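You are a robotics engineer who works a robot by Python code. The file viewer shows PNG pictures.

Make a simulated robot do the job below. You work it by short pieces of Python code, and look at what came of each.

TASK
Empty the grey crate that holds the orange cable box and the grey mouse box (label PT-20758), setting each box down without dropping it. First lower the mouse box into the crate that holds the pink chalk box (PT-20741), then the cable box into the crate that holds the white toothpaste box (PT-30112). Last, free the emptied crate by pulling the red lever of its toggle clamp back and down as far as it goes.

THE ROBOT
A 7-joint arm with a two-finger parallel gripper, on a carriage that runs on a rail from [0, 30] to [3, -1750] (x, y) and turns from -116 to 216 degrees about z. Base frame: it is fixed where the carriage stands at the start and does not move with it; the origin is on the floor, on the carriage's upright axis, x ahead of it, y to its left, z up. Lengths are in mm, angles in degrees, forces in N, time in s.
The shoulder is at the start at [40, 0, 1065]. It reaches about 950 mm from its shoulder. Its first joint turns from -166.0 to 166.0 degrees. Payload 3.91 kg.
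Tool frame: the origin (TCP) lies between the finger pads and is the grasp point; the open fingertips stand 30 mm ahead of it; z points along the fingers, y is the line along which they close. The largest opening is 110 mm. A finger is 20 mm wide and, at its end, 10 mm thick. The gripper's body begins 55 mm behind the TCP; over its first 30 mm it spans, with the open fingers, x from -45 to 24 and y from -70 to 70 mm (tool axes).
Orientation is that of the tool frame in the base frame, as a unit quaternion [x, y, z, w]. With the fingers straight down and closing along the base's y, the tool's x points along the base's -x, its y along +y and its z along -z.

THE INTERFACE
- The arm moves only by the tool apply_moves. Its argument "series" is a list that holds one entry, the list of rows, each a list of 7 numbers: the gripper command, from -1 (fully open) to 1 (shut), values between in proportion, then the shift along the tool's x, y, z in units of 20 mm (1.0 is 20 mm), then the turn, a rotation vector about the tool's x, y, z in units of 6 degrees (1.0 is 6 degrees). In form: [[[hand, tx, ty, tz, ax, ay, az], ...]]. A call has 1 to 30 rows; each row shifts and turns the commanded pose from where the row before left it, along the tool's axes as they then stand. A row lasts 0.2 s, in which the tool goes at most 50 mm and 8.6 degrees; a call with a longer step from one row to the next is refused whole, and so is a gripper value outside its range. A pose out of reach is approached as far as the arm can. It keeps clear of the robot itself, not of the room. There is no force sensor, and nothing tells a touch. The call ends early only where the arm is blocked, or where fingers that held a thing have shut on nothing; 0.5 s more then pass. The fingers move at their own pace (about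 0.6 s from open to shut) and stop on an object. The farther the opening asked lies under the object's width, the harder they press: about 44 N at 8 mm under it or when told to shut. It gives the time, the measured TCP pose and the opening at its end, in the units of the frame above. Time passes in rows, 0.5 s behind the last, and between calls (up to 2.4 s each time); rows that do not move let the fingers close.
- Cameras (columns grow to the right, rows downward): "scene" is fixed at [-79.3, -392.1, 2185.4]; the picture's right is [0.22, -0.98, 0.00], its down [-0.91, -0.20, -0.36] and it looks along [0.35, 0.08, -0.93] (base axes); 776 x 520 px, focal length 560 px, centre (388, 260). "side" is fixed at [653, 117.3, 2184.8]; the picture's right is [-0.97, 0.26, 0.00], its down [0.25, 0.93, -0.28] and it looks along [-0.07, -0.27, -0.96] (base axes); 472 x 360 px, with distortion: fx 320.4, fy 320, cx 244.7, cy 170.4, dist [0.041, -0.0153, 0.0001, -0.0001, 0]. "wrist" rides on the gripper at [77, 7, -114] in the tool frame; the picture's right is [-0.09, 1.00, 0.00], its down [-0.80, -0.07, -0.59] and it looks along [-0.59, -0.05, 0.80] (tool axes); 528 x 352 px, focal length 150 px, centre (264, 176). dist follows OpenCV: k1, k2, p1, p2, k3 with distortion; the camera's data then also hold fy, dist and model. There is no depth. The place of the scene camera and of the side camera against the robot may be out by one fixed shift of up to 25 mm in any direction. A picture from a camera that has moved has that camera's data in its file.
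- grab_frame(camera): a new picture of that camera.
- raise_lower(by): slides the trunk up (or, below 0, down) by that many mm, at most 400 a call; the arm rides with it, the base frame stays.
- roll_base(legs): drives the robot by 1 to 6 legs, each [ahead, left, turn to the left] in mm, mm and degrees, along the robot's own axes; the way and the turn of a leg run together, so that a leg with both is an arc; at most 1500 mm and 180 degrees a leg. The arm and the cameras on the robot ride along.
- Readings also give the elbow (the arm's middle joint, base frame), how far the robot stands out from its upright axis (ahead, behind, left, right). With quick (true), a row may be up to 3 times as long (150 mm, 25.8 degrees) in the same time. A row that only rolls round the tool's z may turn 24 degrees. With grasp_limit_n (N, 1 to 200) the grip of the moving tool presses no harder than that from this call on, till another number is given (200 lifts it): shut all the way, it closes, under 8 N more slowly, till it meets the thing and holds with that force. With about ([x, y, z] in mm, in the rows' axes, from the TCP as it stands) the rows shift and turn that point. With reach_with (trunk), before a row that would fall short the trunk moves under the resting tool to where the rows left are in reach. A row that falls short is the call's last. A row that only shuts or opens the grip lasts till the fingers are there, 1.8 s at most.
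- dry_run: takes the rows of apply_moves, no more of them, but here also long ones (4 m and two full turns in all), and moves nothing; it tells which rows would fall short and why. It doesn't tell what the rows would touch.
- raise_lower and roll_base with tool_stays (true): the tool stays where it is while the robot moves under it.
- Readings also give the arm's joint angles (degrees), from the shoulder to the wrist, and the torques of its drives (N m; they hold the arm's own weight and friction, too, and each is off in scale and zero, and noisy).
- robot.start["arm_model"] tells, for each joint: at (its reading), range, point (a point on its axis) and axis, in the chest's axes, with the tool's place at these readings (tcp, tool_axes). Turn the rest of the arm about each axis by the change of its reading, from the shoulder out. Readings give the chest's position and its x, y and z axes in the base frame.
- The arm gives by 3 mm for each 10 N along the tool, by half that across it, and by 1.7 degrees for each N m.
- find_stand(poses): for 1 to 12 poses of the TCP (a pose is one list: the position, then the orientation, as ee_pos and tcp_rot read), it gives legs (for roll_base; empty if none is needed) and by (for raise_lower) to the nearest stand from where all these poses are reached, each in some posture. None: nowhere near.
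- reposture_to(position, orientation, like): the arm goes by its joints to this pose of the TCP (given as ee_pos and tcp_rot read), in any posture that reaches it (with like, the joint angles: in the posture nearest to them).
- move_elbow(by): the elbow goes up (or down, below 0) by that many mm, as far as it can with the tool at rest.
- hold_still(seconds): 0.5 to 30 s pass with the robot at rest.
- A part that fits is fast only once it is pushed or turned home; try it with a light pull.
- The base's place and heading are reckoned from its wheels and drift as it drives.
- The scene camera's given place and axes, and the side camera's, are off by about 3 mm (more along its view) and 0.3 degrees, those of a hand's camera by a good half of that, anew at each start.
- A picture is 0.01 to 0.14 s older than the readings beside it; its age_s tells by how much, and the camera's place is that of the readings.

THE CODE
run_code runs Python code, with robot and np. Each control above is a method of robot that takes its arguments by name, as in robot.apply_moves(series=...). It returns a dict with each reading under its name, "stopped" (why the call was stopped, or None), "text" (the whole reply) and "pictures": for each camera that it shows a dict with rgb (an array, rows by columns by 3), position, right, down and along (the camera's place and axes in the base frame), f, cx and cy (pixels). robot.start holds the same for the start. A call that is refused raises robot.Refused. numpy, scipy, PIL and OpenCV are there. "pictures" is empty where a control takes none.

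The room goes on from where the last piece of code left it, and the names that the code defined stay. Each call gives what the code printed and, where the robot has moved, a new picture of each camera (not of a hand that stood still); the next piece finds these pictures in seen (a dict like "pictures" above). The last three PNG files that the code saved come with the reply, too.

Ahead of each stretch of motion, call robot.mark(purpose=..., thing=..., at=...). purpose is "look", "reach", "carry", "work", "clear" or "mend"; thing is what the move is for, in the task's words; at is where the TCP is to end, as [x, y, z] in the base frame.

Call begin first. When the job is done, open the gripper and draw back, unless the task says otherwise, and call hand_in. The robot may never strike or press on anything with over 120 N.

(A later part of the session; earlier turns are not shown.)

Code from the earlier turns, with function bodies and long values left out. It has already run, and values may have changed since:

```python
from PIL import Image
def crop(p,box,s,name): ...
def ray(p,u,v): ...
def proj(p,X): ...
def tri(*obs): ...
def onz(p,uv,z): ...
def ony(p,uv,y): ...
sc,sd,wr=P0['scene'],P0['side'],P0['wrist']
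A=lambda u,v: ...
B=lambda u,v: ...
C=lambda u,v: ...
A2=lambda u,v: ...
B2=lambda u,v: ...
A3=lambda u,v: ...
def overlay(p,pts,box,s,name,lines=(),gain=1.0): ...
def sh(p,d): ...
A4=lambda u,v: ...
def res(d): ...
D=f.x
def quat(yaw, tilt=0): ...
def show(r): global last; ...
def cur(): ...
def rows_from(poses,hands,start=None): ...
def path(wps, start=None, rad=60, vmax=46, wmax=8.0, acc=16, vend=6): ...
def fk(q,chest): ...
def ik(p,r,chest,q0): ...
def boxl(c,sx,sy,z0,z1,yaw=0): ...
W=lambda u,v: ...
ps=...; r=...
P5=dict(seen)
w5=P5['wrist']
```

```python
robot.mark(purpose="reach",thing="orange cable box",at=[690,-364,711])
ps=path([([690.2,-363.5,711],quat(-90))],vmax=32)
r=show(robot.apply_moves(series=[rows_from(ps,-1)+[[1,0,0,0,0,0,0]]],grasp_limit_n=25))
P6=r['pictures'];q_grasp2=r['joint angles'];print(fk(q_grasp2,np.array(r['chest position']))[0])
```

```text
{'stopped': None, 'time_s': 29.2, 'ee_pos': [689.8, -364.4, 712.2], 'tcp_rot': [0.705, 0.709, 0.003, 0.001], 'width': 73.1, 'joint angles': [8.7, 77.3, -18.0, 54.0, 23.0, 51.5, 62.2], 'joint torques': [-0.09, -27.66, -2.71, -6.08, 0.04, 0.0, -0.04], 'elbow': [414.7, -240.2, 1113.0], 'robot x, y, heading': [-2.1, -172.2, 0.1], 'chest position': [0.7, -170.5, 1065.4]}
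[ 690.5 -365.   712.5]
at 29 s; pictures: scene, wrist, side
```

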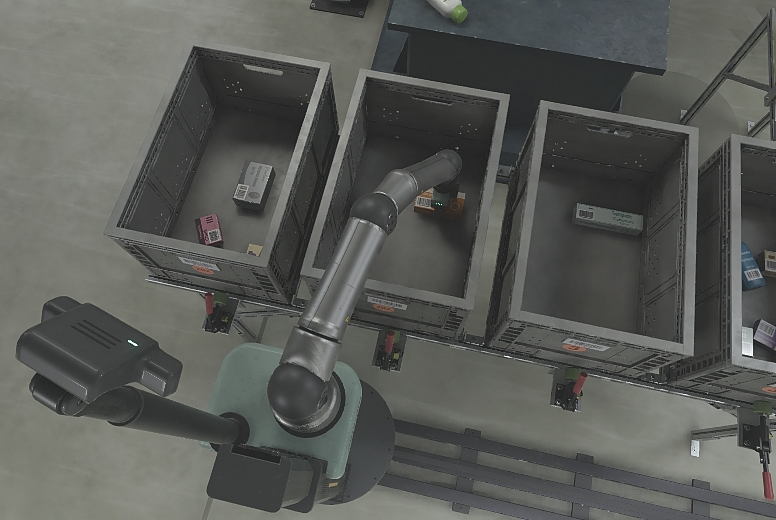

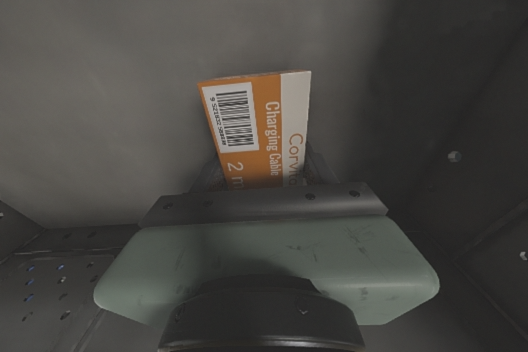

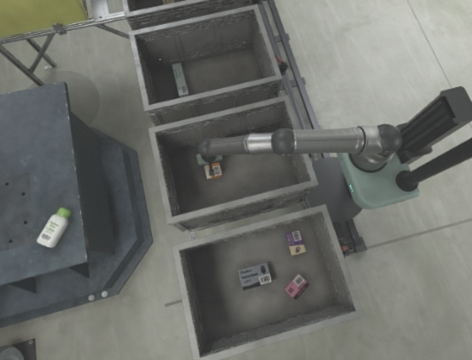

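```python
def avg(cam,n=6):
    fr=[robot.grab_frame(camera=cam)['pictures'][cam] for _ in range(n)]
    p=dict(fr[0]);p['rgb']=np.mean([f['rgb'] for f in fr],0).astype(np.uint8);return p
D2=D+np.array([0,0,3.5])
s6=sh(avg('scene'),D2);d6=sh(avg('side'),D2)
def tiles(specs,name,gain=1.6):
    ims=[]
    for p,box,s,*L in specs:
        overlay(p,L[1] if len(L)>1 else [],box,s,'/tmp/t.png',L[0] if L else [],gain);ims.append(Image.open('/tmp/t.png').copy())
    im=Image.new('RGB',(sum(i.width for i in ims),max(i.height for i in ims)));x=0
    for i in ims:im.paste(i,(x,0));x+=i.width
    im.save(name)
tiles([(s6,(195,280,245,345),10),(s6,(365,320,415,385),10),(s6,(545,358,595,423),10)],'a.png',1.9)
tiles([(wr,(0,70,70,145),10),(wr,(130,80,180,135),10),(wr,(395,50,455,110),10)],'b.png',1.9)
overlay(s6,[],(180,320,420,520),5,'c.png',[],1.4)
```

```text
at 29 s; pictures: t.png, b.png, c.png
```

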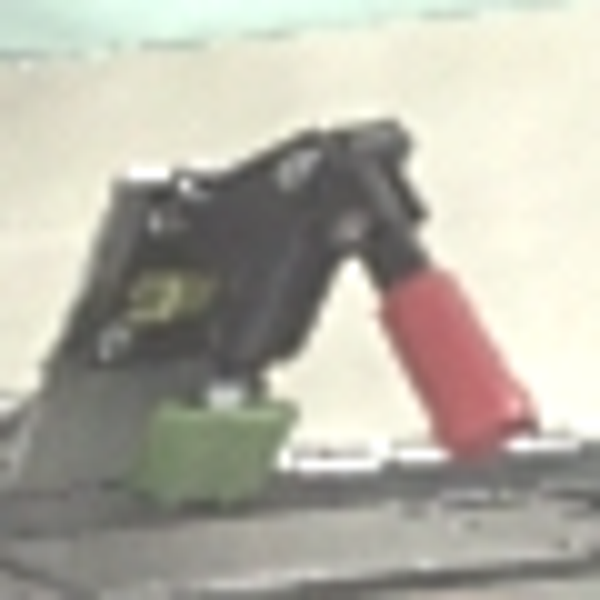

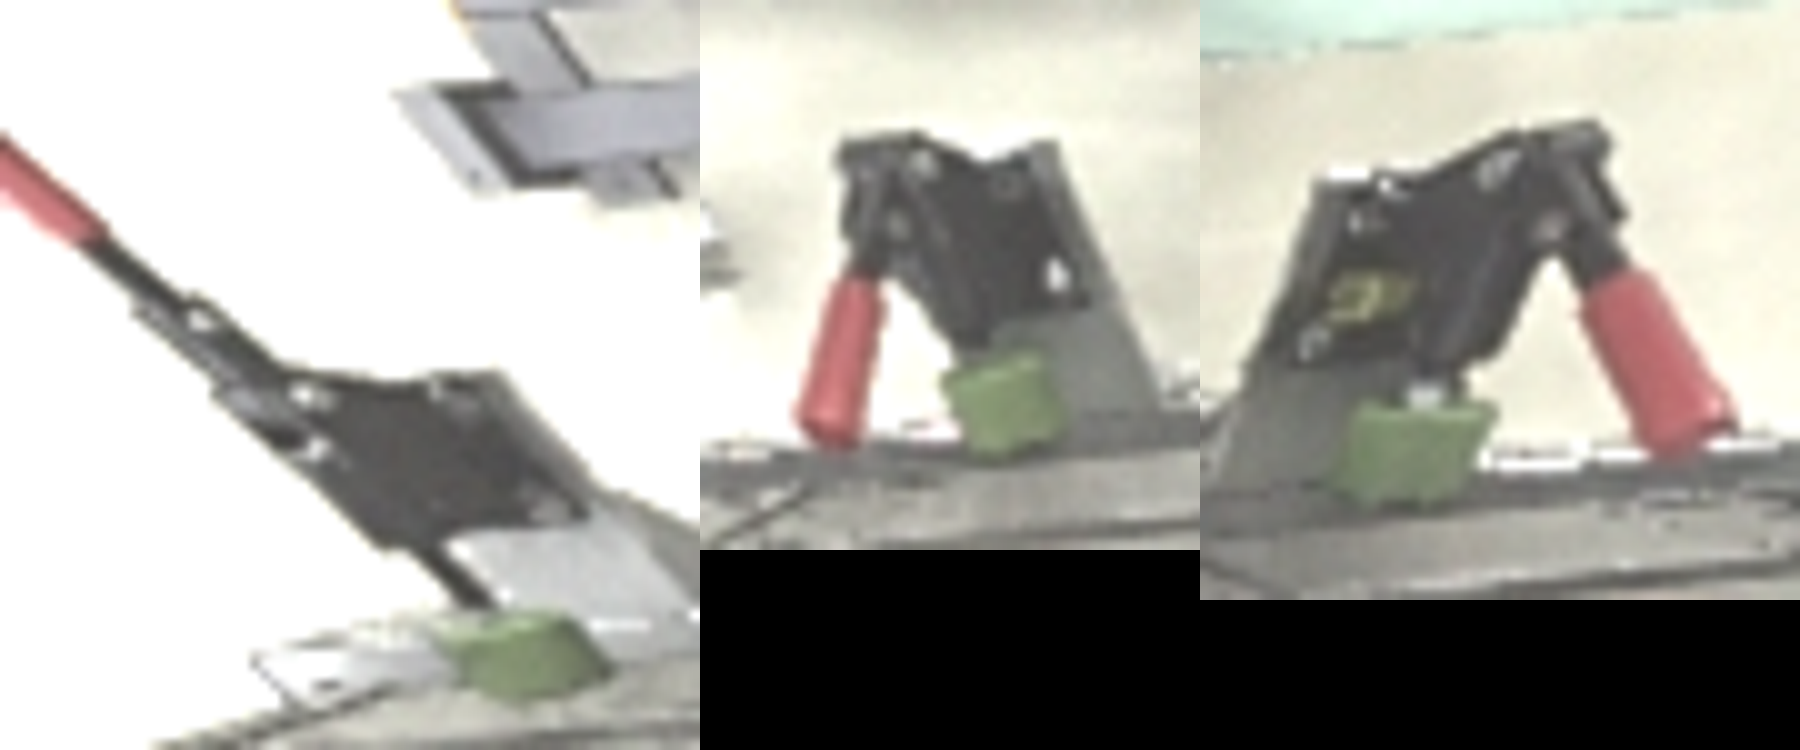

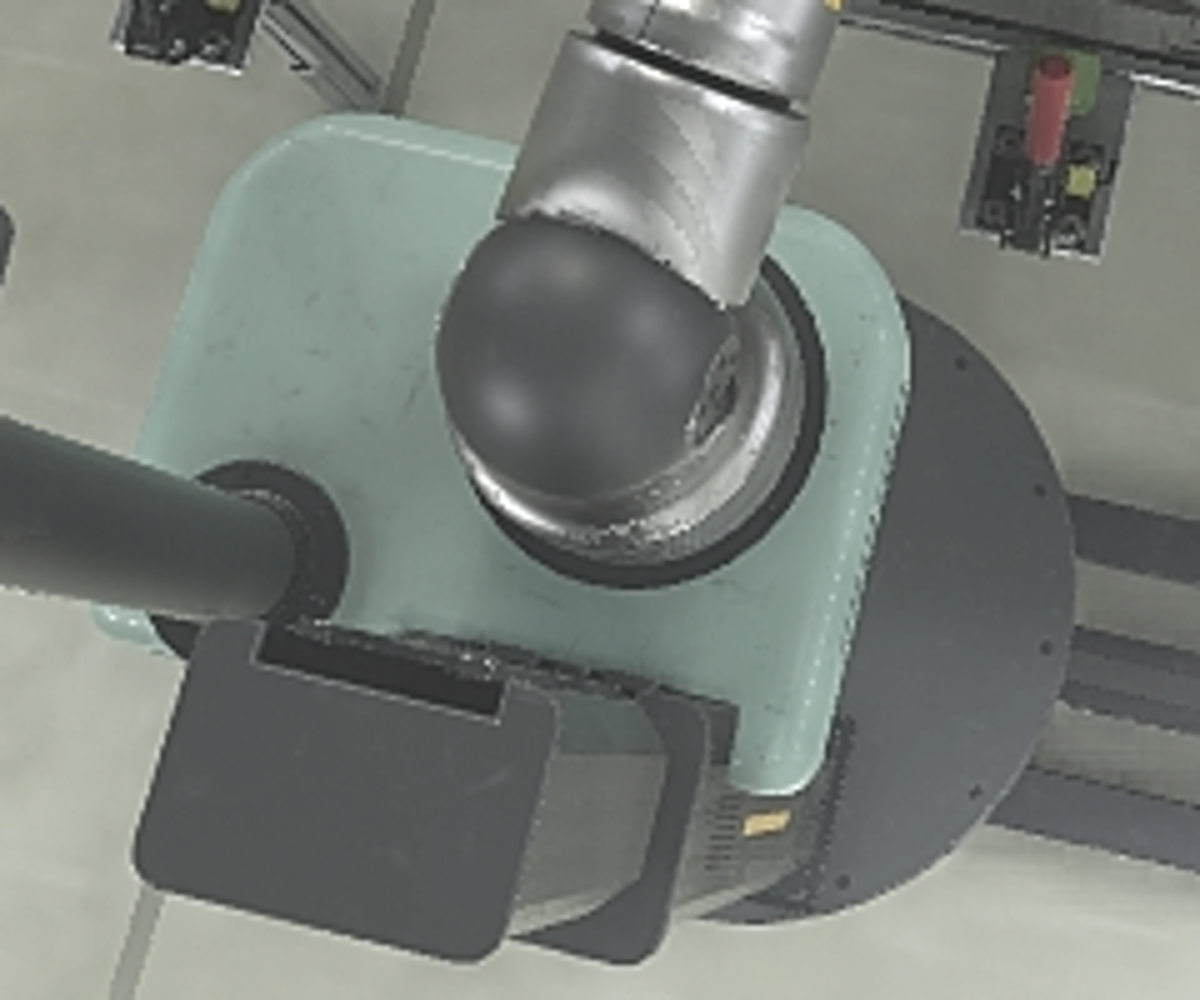

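View /workdir/runs/start0/a.png

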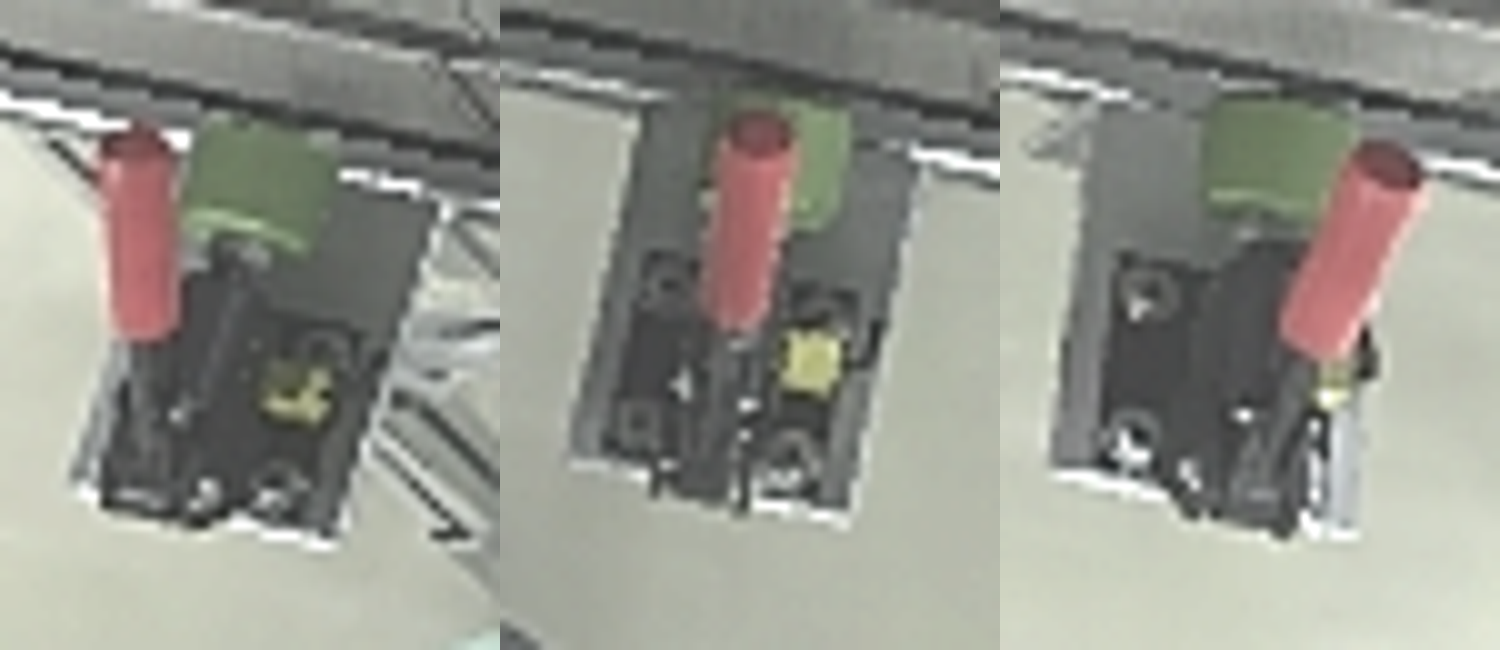

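```python
def tiles(specs,name,gain=1.6):
    ims=[]
    for p,box,s,*L in specs:
        overlay(p,L[1] if len(L)>1 else [],box,s,'/tmp/t.bmp',L[0] if L else [],gain);ims.append(Image.open('/tmp/t.bmp').copy())
    im=Image.new('RGB',(sum(i.width for i in ims),max(i.height for i in ims)));x=0
    for i in ims:im.paste(i,(x,0));x+=i.width
    im.save(name)
T=lambda u,v:(180+u/5,320+v/5)
print('trunk',[onz(s6,T(*a),865) for a in[(205,220),(140,440),(420,120),(905,400)]])
S4=lambda u,v:(700+u/8,380+v/8)
W4=lambda u,v:(u/10,70+v/10)
print('open clamp: red start',tri((s6,S4(530,738)),(wr,W4(92,238))),'link pin',tri((s6,S4(493,640)),(wr,W4(202,318))),'pivot',tri((s6,S4(466,541)),(wr,W4(312,394))),'plate',tri((s6,S4(300,525)),(wr,W4(500,372))))
tiles([(s6,(725,390,776,510),10),(d6,(270,45,300,85),14),(d6,(325,225,365,265),14)],'b.png',1.6)
```

```text
trunk [array([ 74.3,  58. , 865. ]), array([-28.4,  54.7, 865. ]), array([142.2, -27. , 865. ]), array([  65.3, -283.9,  865. ])]
open clamp: red start (array([  129.6, -1291.3,   706.2]), array([0.4, 0.4])) link pin (array([  156.8, -1281.6,   704.7]), array([0.2, 0.2])) pivot (array([  185.7, -1277.9,   697.8]), array([0.8, 0.8])) plate (array([  187.1, -1248.6,   659.9]), array([0.4, 0.4]))
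at 29 s; pictures: b.png
```

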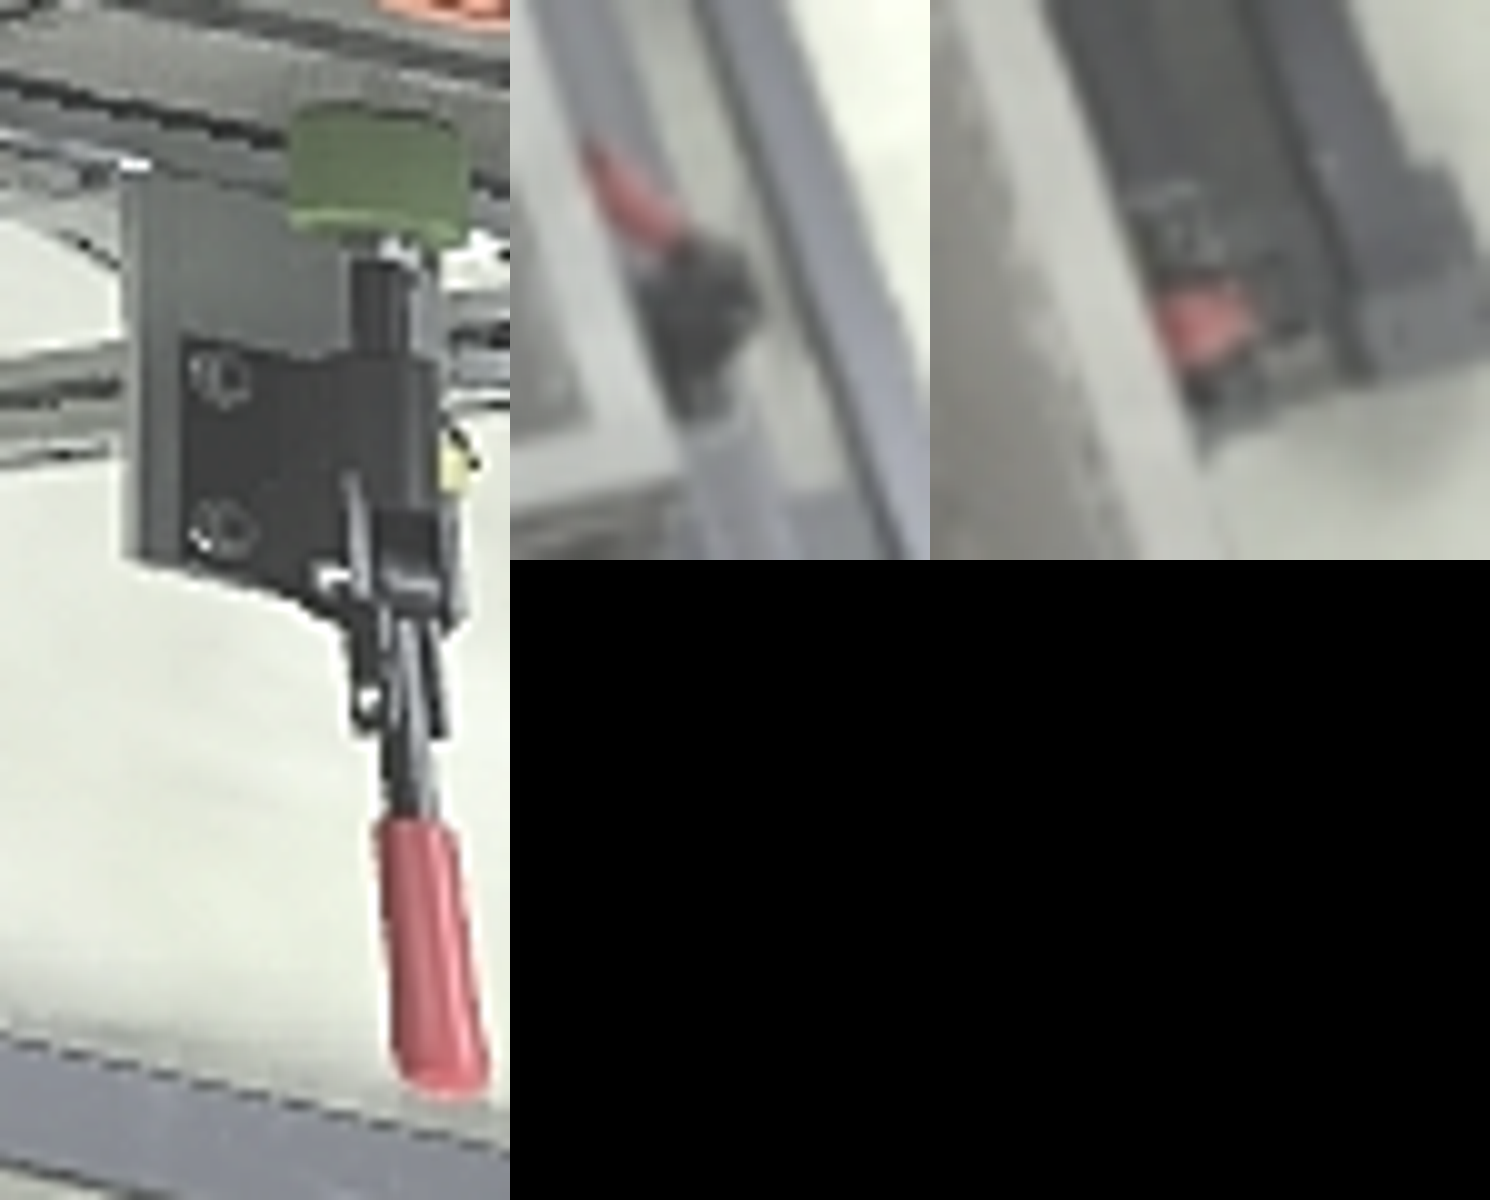

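```python
S1=lambda u,v:(195+u/10,280+v/10)
S2=lambda u,v:(365+(u-500)/10,320+v/10)
S3=lambda u,v:(545+(u-1000)/10,358+v/10)
W3=lambda u,v:(130+(u-700)/10,80+v/10)
W1=lambda u,v:(395+(u-1200)/10,50+v/10)
print('c1 pivot',tri((s6,S1(205,495)),(wr,W1(1495,170))),'link',tri((s6,S1(178,412)),(wr,W1(1548,226))),'tip',tri((s6,S1(135,140)),(wr,W1(1697,440))),'red0',tri((s6,S1(143,330)),(wr,W1(1615,290))))
print('c3 pivot',tri((s6,S3(1188,472)),(wr,W3(922,164))),'link',tri((s6,S3(1243,412)),(wr,W3(897,225))),'tip',tri((s6,S3(1388,165)),(wr,W3(828,435))),'red0',tri((s6,S3(1315,340)),(wr,W3(860,283))))
print('c2 tip',tri((s6,S2(760,131)),(wr,C(661,274)),(sh(sd,D2),B(706,578))))
for z in(795,800,805):print('c2 tip',onz(s6,S2(760,131),z))
print('c2 red0',onz(s6,S2(735,318),750),'pivots',onz(s6,S2(660,478),698),onz(s6,S2(745,495),698),'plate',onz(s6,S2(570,458),660),onz(s6,S2(850,520),660))
print('c4 tip',ony(s6,(725+44.2,390+108.5),-1291.5),ony(s6,(725+41.5,390+82.3),-1291.5))
```

```text
c1 pivot (array([179.1, 158.1, 697.2]), array([0.6, 0.6])) link (array([194.9, 164.5, 719.4]), array([1.2, 1.2])) tip (array([247.1, 170.6, 796.5]), array([1.3, 1.3])) red0 (array([210.5, 171.6, 745.3]), array([0.1, 0.1]))
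c3 pivot (array([ 182.7, -785.7,  704.9]), array([0.5, 0.5])) link (array([ 198.5, -793.3,  721.8]), array([0.2, 0.2])) tip (array([ 251.6, -801.8,  793.3]), array([0.7, 0.7])) red0 (array([ 214.9, -803.6,  741. ]), array([1.6, 1.6]))
c2 tip (array([ 245.9, -313.4,  798.1]), array([3.9, 2.4, 3.8]))
c2 tip [ 250.5 -314.4  795. ]
c2 tip [ 249.3 -314.6  800. ]
c2 tip [ 248.1 -314.8  805. ]
c2 red0 [ 211.5 -316.6  750. ] pivots [ 175.9 -304.1  698. ] [ 176.4 -327.1  698. ] plate [ 182.4 -277.1  660. ] [ 182.5 -355.   660. ]
c4 tip [   69.1 -1291.5   715.6] [  129.9 -1291.5   707.1]
at 29 s; pictures: none, as the robot has not moved
```

```python
PV=np.array([181,-314,699.])
def lever_pose(th,tilt,rg=100,dz=15,PV_=None):
    pv=PV if PV_ is None else PV_
    G=pv+rg*np.array([np.cos(np.radians(th)),0,np.sin(np.radians(th))]);r=quat(0,tilt)
    return G-r.apply([0,0,dz]),r
PL=lambda p,r:list(map(float,p))+list(map(float,r.as_quat()))
place=[PL([540,-780,712],quat(-90)),PL([540,-780,1070],quat(-90))]
for te in(10,25,40,60):
    lv=[PL(*lever_pose(th,10+(te-10)*(th-55)/118)) for th in(55,90,130,173)]
    print(te,'both',robot.find_stand(poses=place+lv)['text'].replace('\n',' '),'| lever',robot.find_stand(poses=lv)['text'].replace('\n',' '))
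print('mast foot',onz(s6,T(248,560),865),onz(s6,T(348,560),865))
print('corner',[onz(s6,T(*a),850) for a in[(790,205),(850,228),(890,275),(910,340)]])
print('head',[onz(s6,a,1560) for a in[(20,335),(85,302),(160,345),(95,398),(182,365)]])
overlay(wr,[],(280,0,528,130),6,'a.png',[],1.3)
overlay(d6,[],(310,70,472,260),6,'b.png',[],1.3)
```

```text
10 both legs: [[1.2, -448.1, 0.0]] by: 0.0 | lever legs: [[0.0, 149.3, 0.0]] by: 0.0
25 both legs: [[1.3, -523.1, 0.0]] by: 0.0 | lever legs: [[0.0, 149.3, 0.0]] by: 0.0
40 both legs: [[1.3, -523.1, 0.0]] by: 0.0 | lever legs: [[0.0, 149.3, 0.0]] by: 0.0
60 both legs: [[1.2, -448.1, 0.0]] by: 0.0 | lever legs: [[0.0, 149.3, 0.0]] by: 0.0
mast foot [-68.  -10.3 865. ] [-58.2 -54.5 865. ]
corner [array([ 143.6, -207.8,  850. ]), array([ 139.1, -238.5,  850. ]), array([ 121.6, -262.4,  850. ]), array([  94.2, -278.7,  850. ])]
head [array([ -23.5,   62. , 1560. ]), array([  29.1,    5.6, 1560. ]), array([   0.2,  -97.8, 1560. ]), array([ -70.7,  -49.4, 1560. ]), array([ -15.9, -129.9, 1560. ])]
at 29 s; pictures: scene, wrist, side, a.png, b.png
```

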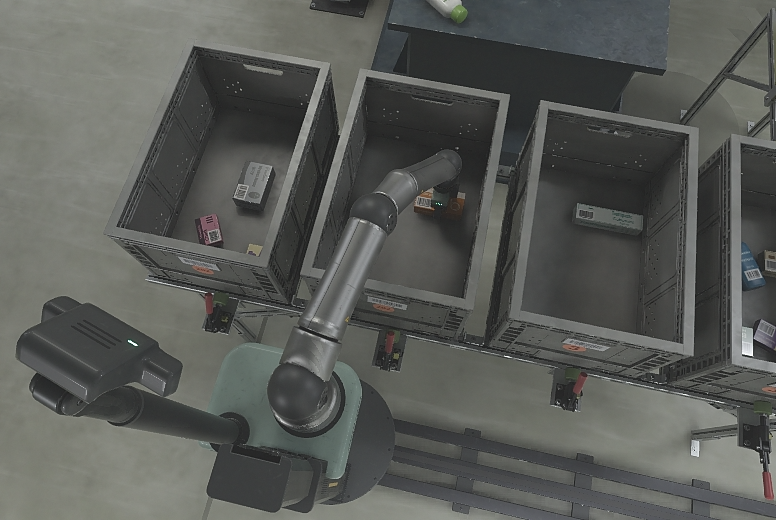

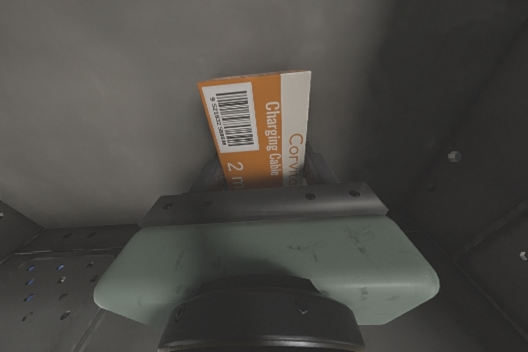

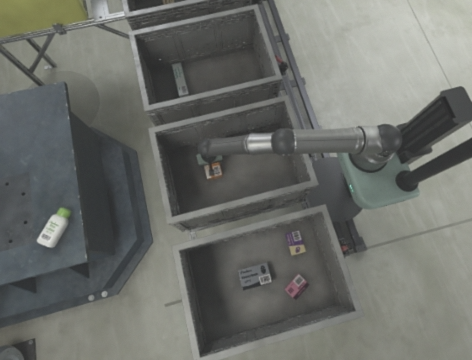

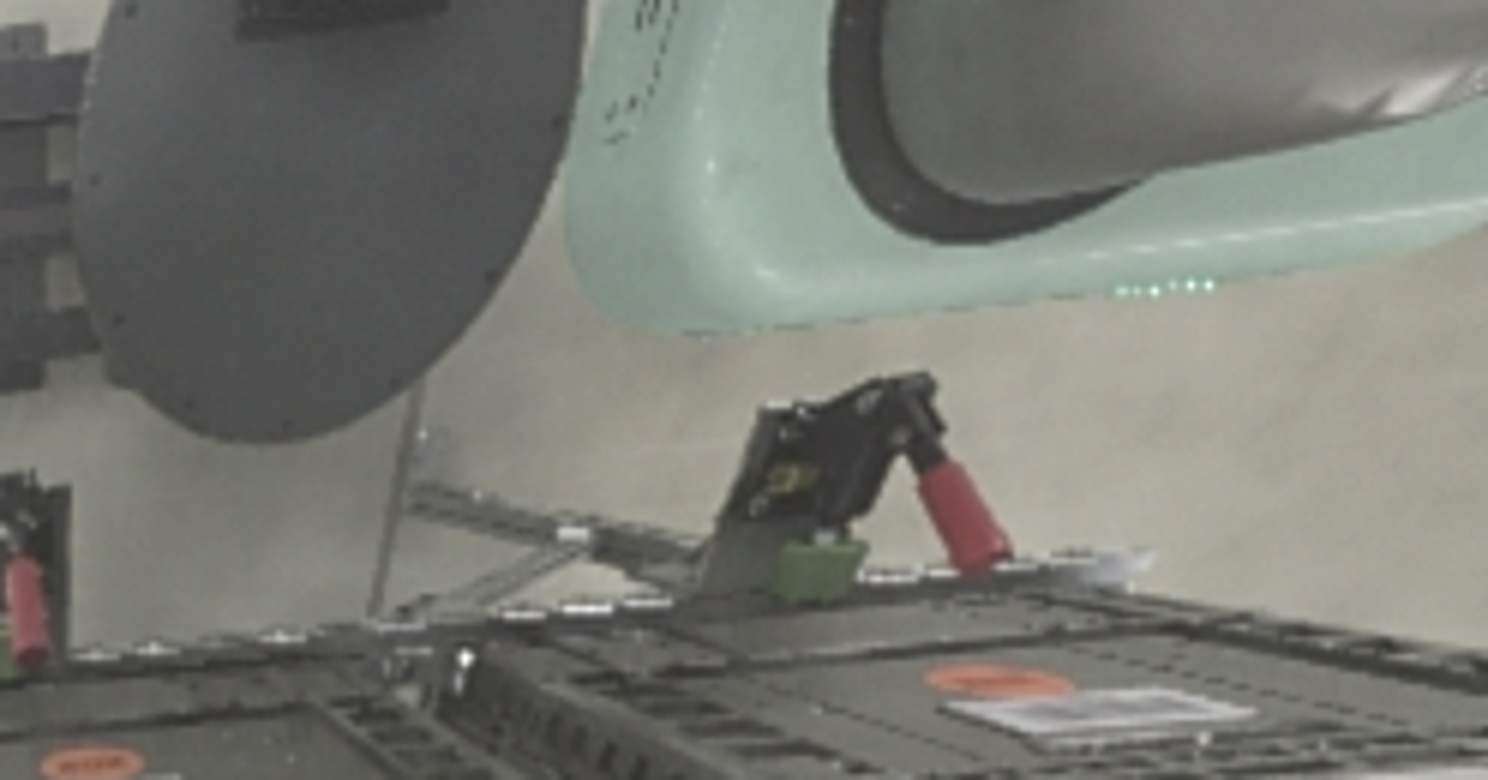

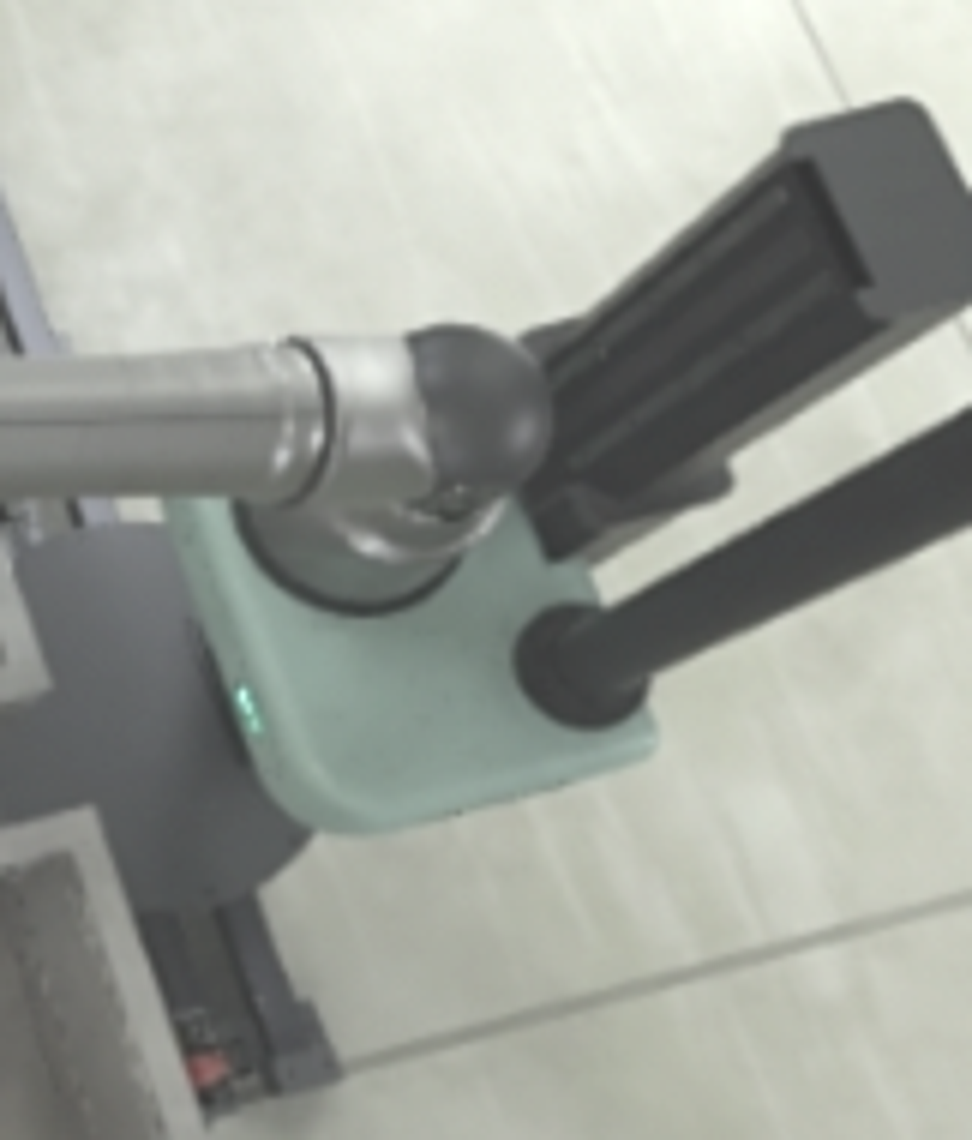

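```python
robot.mark(purpose="carry",thing="orange cable box",at=[550,-815,710])
ps=path([([688,-362,770],quat(-90)),([610,-308,1075],quat(-90))],rad=40)
rows=rows_from(ps,1)
t=robot.dry_run(series=[rows])['text'];print(len(rows),t)
if 'every row' in t:
    r=show(robot.apply_moves(series=[rows]))
    if r['stopped'] is None and r['width']>68 and r['ee_pos'][2]>1060:
        r=show(robot.roll_base(legs=[[0,-538,0]]));print(r['text'])
```

```text
12 every row is in reach
{'stopped': None, 'time_s': 32.1, 'ee_pos': [611.3, -306.3, 1073.1], 'tcp_rot': [0.709, 0.705, 0.0, 0.0], 'width': 72.8, 'joint angles': [-3.3, 34.9, -26.5, 77.1, 15.6, 71.8, 66.2], 'joint torques': [0.29, -20.78, -2.86, -7.89, 0.03, 0.13, -0.01], 'elbow': [288.2, -171.6, 1360.5], 'robot x, y, heading': [-2.1, -172.2, 0.1], 'chest position': [0.8, -170.5, 1064.9]}
{'stopped': None, 'time_s': 35.5, 'ee_pos': [611.2, -855.2, 1074.5], 'tcp_rot': [0.71, 0.704, -0.001, 0.002], 'width': 72.8, 'joint angles': [-3.5, 34.8, -26.7, 77.3, 15.4, 71.5, 66.3], 'joint torques': [-0.05, -20.99, -2.83, -7.71, 0.04, -0.04, 0.01], 'elbow': [285.4, -717.3, 1360.0], 'robot x, y, heading': [2.2, -717.4, -0.3], 'chest position': [2.6, -713.9, 1065.4]}
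time_s: 35.5
ee_pos: [611.2, -855.2, 1074.5]
tcp_rot: [0.71, 0.704, -0.001, 0.002]
width: 72.8
joint angles: [-3.5, 34.8, -26.7, 77.3, 15.4, 71.5, 66.3]
joint torques: [-0.05, -20.99, -2.83, -7.71, 0.04, -0.04, 0.01]
elbow: [285.4, -717.3, 1360.0]
trunk travel left (down, up): [-510.0, 80.0]
robot x, y, heading: [2.2, -717.4, -0.3]
stands out: [668.0, 209.0, 955.0, 1247.0]
chest position: [2.6, -713.9, 1065.4]
chest axes: [[1.0, -0.0078, 0.0], [0.0078, 1.0, 0.0], [0.0, 0.0, 1.0]]
at 36 s; pictures: scene, wrist, side
```

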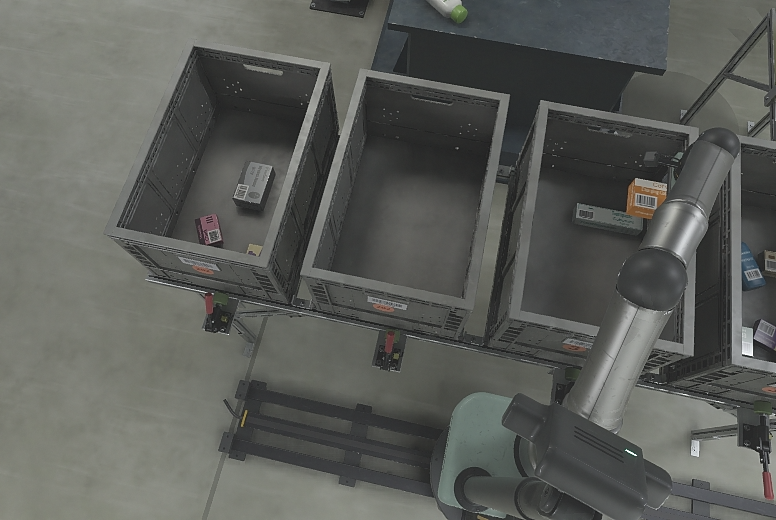

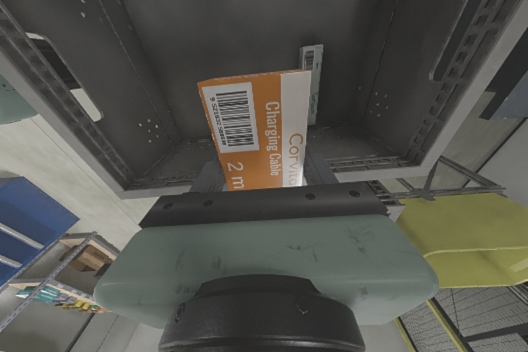

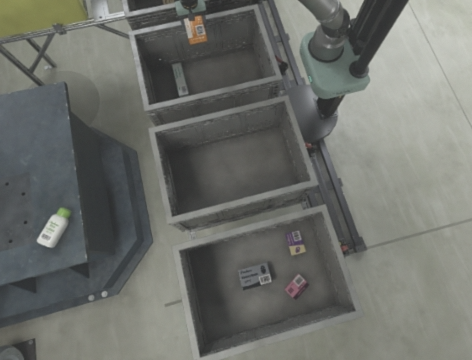

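```python
P7=dict(seen);w7=P7['wrist']
print([onz(s6,A4(*a),969) for a in[(273,78),(835,177),(815,1015),(162,882)]])
rim=[onz(s6,A4(*a),969) for a in[(273,78),(835,177),(815,1015),(162,882),(273,78)]]
rim=[np.concatenate([np.linspace(rim[i],rim[i+1],20) for i in range(4)])]
rim=[rim[0][rim[0][:,1]<-700]]
overlay(w7,[],(0,0,528,260),3,'a.png',rim,1.5)
```

```text
[array([ 876.1, -593.8,  969. ]), array([ 878.6, -952. ,  969. ]), array([ 326. , -957.1,  969. ]), array([ 323.4, -595.9,  969. ])]
at 36 s; pictures: a.png
```

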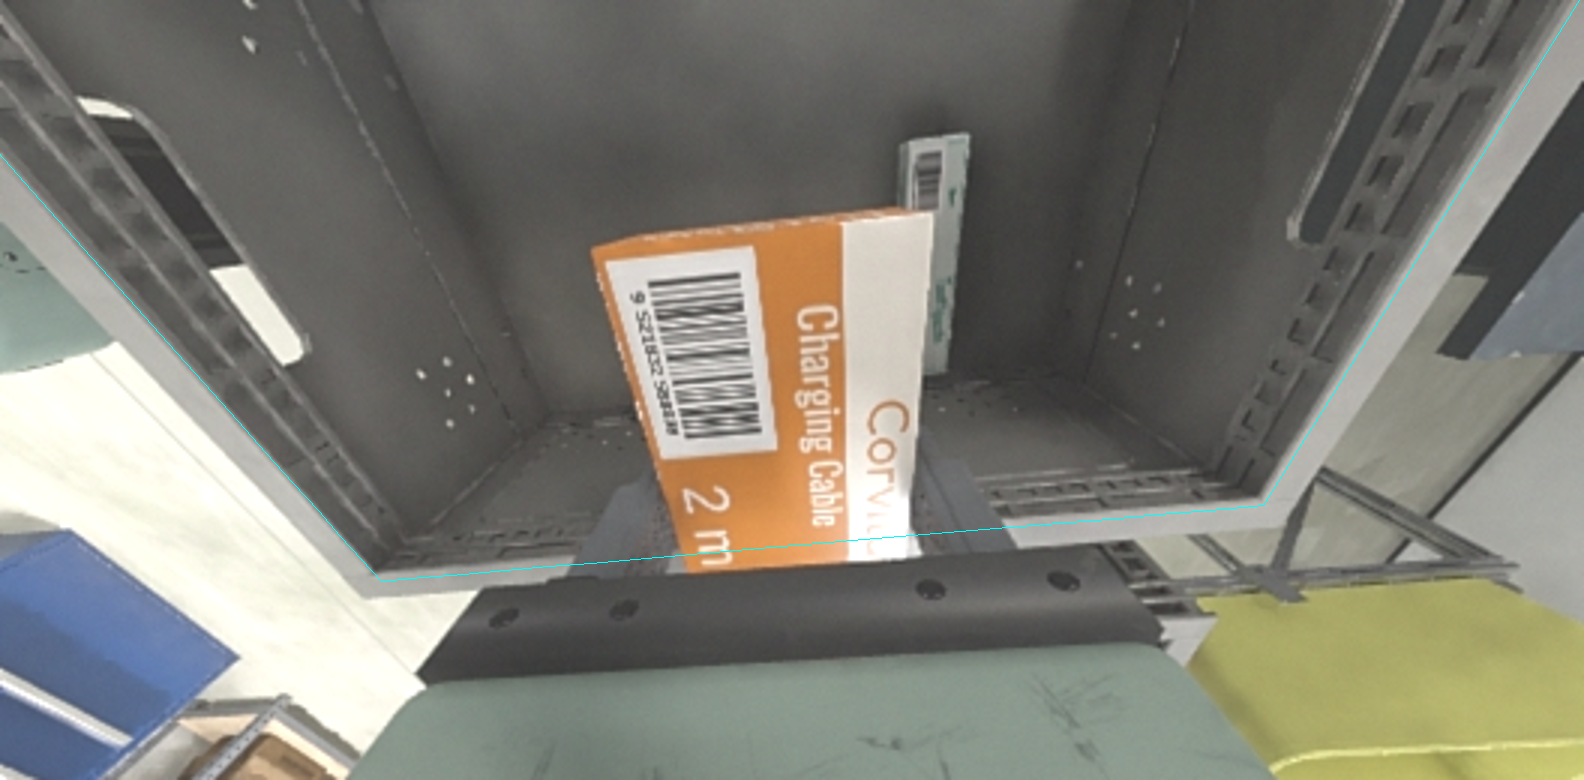

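```python
robot.mark(purpose="carry",thing="orange cable box",at=[555,-800,710])
ps=path([([560,-802,900],quat(-90)),([555,-800,709.8],quat(-90))],rad=80,acc=8,vend=2)
print(np.array([p[2] for p,_ in ps]))
rows=rows_from(ps,1)
t=robot.dry_run(series=[rows])['text'];print(len(rows),t)
if 'every row' in t:
    r=show(robot.apply_moves(series=[rows]));print(fk(r['joint angles'],np.array(r['chest position']))[0])
    P8=r['pictures']
    overlay(P8['wrist'],[],(0,0,528,352),3,'a.png',[],1.6)
```

```text
[1065.4 1049.3 1026.1  995.7  958.1  915.3  874.7  838.1  805.9  778.3  755.4  737.   723.3  714.3  709.8]
15 every row is in reach
{'stopped': None, 'time_s': 38.7, 'ee_pos': [556.5, -799.0, 713.0], 'tcp_rot': [0.707, 0.707, 0.001, 0.001], 'width': 72.8, 'joint angles': [-1.0, 59.3, -13.1, 98.3, 27.1, 25.4, 59.1], 'joint torques': [1.98, -16.5, -1.56, -1.69, -0.17, 0.1, -0.32], 'elbow': [385.7, -719.0, 1230.1], 'robot x, y, heading': [2.2, -717.7, -0.3], 'chest position': [2.1, -714.2, 1065.6]}
[ 557.  -795.8  712.6]
Traceback (most recent call last):
  File "code23", line 10, in <module>
    overlay(P8['wrist'],[],(0,0,528,352),3,'a.png',[],1.6)
            ~~^^^^^^^^^
KeyError: 'wrist'
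at 39 s; pictures: scene, wrist, side
```

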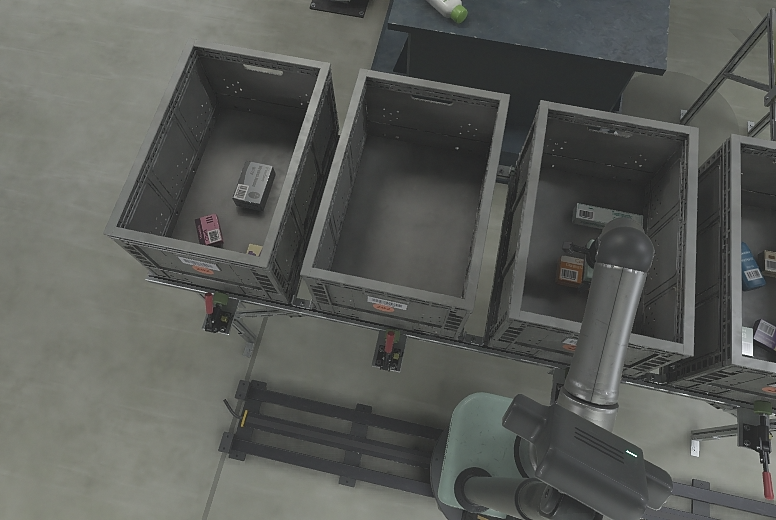

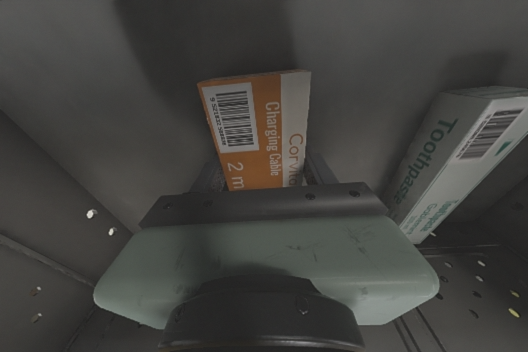

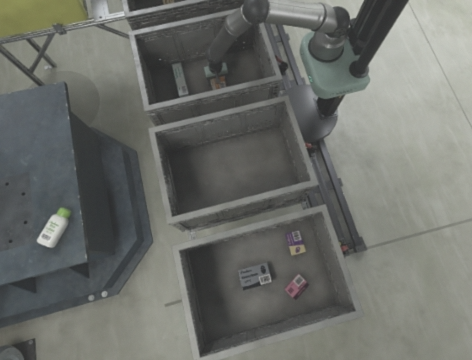

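```python
hv=lambda w:1-2*w/110
robot.mark(purpose="clear",thing="orange cable box",at=[556,-799,780])
ps=path([([556,-799,782],quat(-90))],vend=16)
r=show(robot.apply_moves(series=[[[-1,0,0,0,0,0,0]]+rows_from(ps,-1)]))
if r['stopped'] is None and r['width']>105:
    g,rg=lever_pose(55,12);ax=rg.apply([0,0,1])
    robot.mark(purpose="reach",thing="red lever of the toggle clamp",at=list(map(float,g.round())))
    ps=path([([530,-770,1068],quat(-78)),(g-ax*278,quat(0,10)),(g-ax*62,rg)],rad=[110,85])
    hands=[-1]*4+list(np.linspace(-1,hv(56),6)[1:]);hands+=[hv(56)]*(len(ps)-len(hands))
    rows=rows_from(ps,hands)
    t=robot.dry_run(series=[rows])['text'];print(len(rows),t)
    print(np.array([p for p,_ in ps]))
    chk=ps[1::2]+[lever_pose(th,12) for th in np.linspace(55,176,10)]
    t2=robot.dry_run(series=[rows_from(chk,0)])['text'];print(t2)
    if 'every row' in t and 'every row' in t2:
        r=show(robot.apply_moves(series=[rows]))
```

```text
{'stopped': None, 'time_s': 40.4, 'ee_pos': [554.7, -801.8, 778.1], 'tcp_rot': [0.707, 0.707, -0.002, -0.001], 'width': 110.1, 'joint angles': [-3.3, 51.2, -16.5, 101.5, 25.1, 31.2, 60.5], 'joint torques': [-0.27, -22.61, -3.11, -4.55, 0.0, -0.04, 0.0], 'elbow': [361.3, -709.0, 1273.6], 'robot x, y, heading': [2.2, -717.7, -0.3], 'chest position': [2.7, -714.2, 1065.4]}
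26 every row is in reach
[[ 553.5 -800.3  792. ]
 [ 551.1 -797.1  820.9]
 [ 547.4 -792.5  863.3]
 [ 543.6 -787.6  907.9]
 [ 539.8 -782.7  952.5]
 [ 533.7 -774.8  996.3]
 [ 519.5 -756.4 1034.5]
 [ 499.8 -731.  1056.8]
 [ 476.1 -700.3 1066.7]
 [ 448.6 -664.7 1067.9]
 [ 421.1 -629.1 1067.8]
 [ 393.5 -593.5 1067.8]
 [ 366.  -557.9 1067.8]
 [ 338.5 -522.3 1067.7]
 [ 310.9 -486.6 1067.7]
 [ 283.4 -451.  1067.7]
 [ 255.8 -415.4 1067.6]
 [ 228.3 -379.8 1067.6]
 [ 206.  -349.3 1061.2]
 [ 192.3 -325.1 1038.3]
 [ 193.1 -314.3  995.2]
 [ 202.1 -314.   951.4]
 [ 210.  -314.   914.1]
 [ 216.1 -314.   885.8]
 [ 220.2 -314.   866.6]
 [ 222.3 -314.   856.2]]
every row is in reach
{'stopped': None, 'time_s': 46.0, 'ee_pos': [222.4, -313.6, 856.1], 'tcp_rot': [0.002, 0.995, 0.0, 0.103], 'width': 55.7, 'joint angles': [-68.3, 32.4, 3.6, 122.0, -32.2, 25.2, 100.3], 'joint torques': [-0.13, -17.56, -0.5, -4.21, -0.16, -0.03, 0.0], 'elbow': [127.9, -497.5, 1363.5], 'robot x, y, heading': [2.2, -717.7, -0.3], 'chest position': [1.5, -714.8, 1064.5]}
at 46 s; pictures: scene, wrist, side
```

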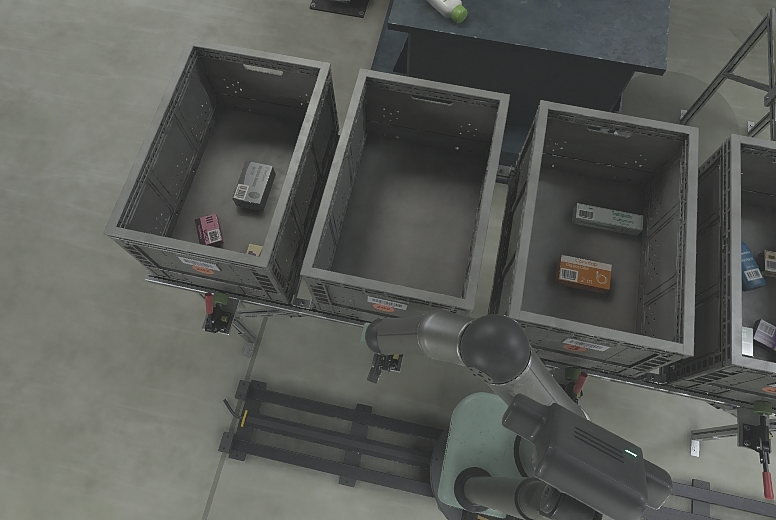

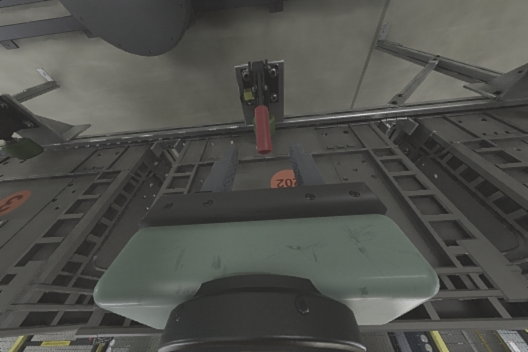

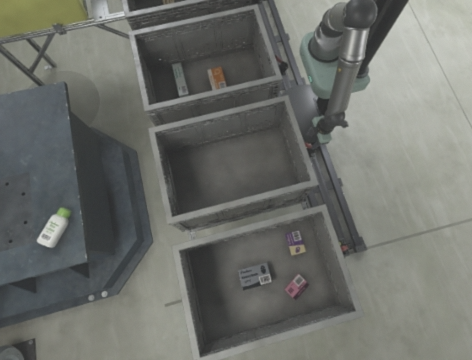

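```python
w9=avg('wrist');print({k:v for k,v in w9.items() if k!='rgb'})
u55=np.array([np.cos(np.radians(55)),0,np.sin(np.radians(55))])
Lm=[[PV,PV+118.5*u55],[PV+[0,-13,0],PV+[0,13,0]],[PV+55*u55+[0,-10,0],PV+55*u55+[0,10,0]],[PV+118.5*u55+[0,-10,0],PV+118.5*u55+[0,10,0]],[(290,-275,660),(182.5,-275,660),(182.5,-353,660),(290,-353,660)]]
tiles([(w9,(220,50,300,170),10),(w9,(220,50,300,170),10,Lm)],'a.png',2.0)
```

```text
{'position': array([ 123.2, -305.9,  951.8]), 'right': array([0.1, 1. , 0. ]), 'down': array([ 0.7, -0.1,  0.7]), 'along': array([ 0.7, -0.1, -0.7]), 'f': 150.3, 'cx': 264.0, 'cy': 176.0, 'age_s': 0.03}
at 46 s; pictures: a.png
```

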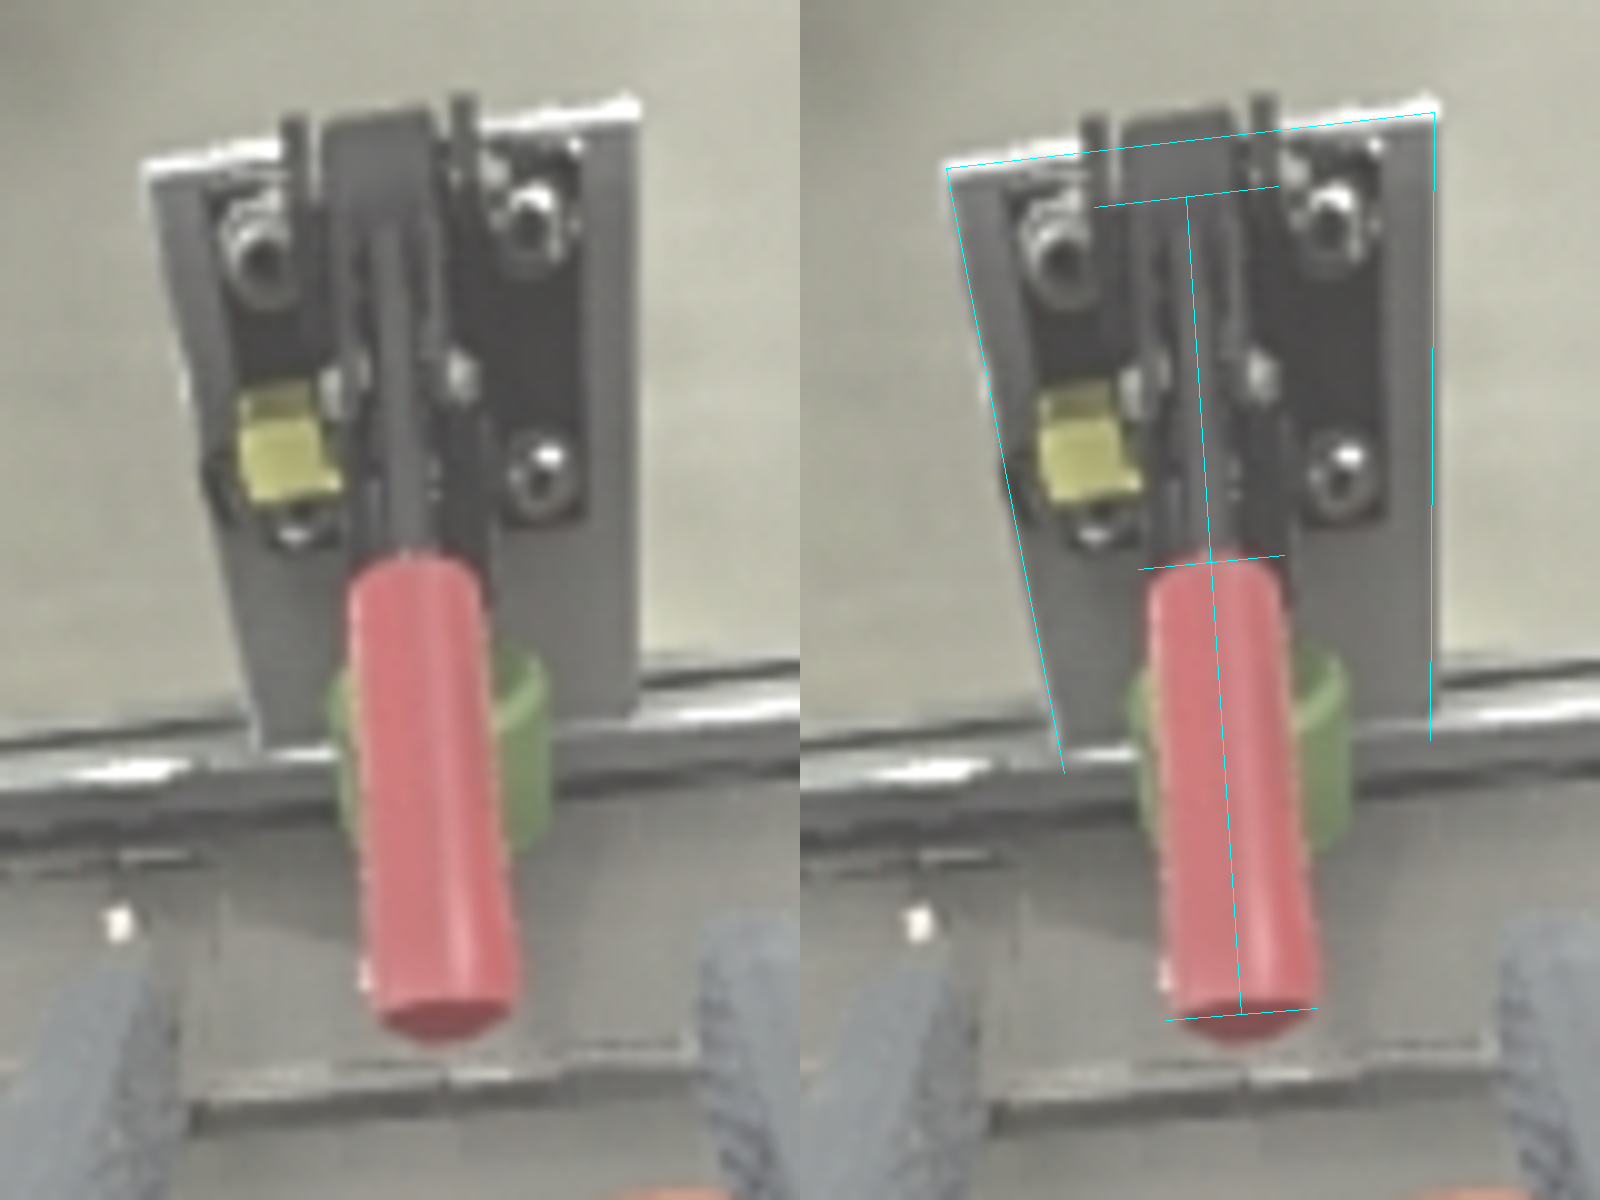

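```python
PV=np.array([179.5,-314,699.])
g,rg=lever_pose(54.3,12,rg=100,dz=14)
robot.mark(purpose="reach",thing="red lever of the toggle clamp",at=list(map(float,g.round())))
ps=path([(g,rg)],vmax=24,vend=4)
r=show(robot.apply_moves(series=[rows_from(ps,hv(56))+[[1,0,0,0,0,0,0]]],grasp_limit_n=40));print(g)
```

```text
{'stopped': None, 'time_s': 47.9, 'ee_pos': [235.9, -313.0, 793.4], 'tcp_rot': [-0.001, 0.994, 0.0, 0.108], 'width': 17.8, 'joint angles': [-72.0, 41.3, -2.4, 120.4, -35.9, 17.1, 103.9], 'joint torques': [0.41, -18.87, -0.59, -3.77, -0.06, 0.05, -0.07], 'elbow': [133.7, -449.9, 1323.3], 'robot x, y, heading': [2.2, -717.7, -0.3], 'chest position': [1.6, -714.7, 1064.4]}
[ 234.9 -314.   793.9]
at 48 s; pictures: scene, wrist, side
```

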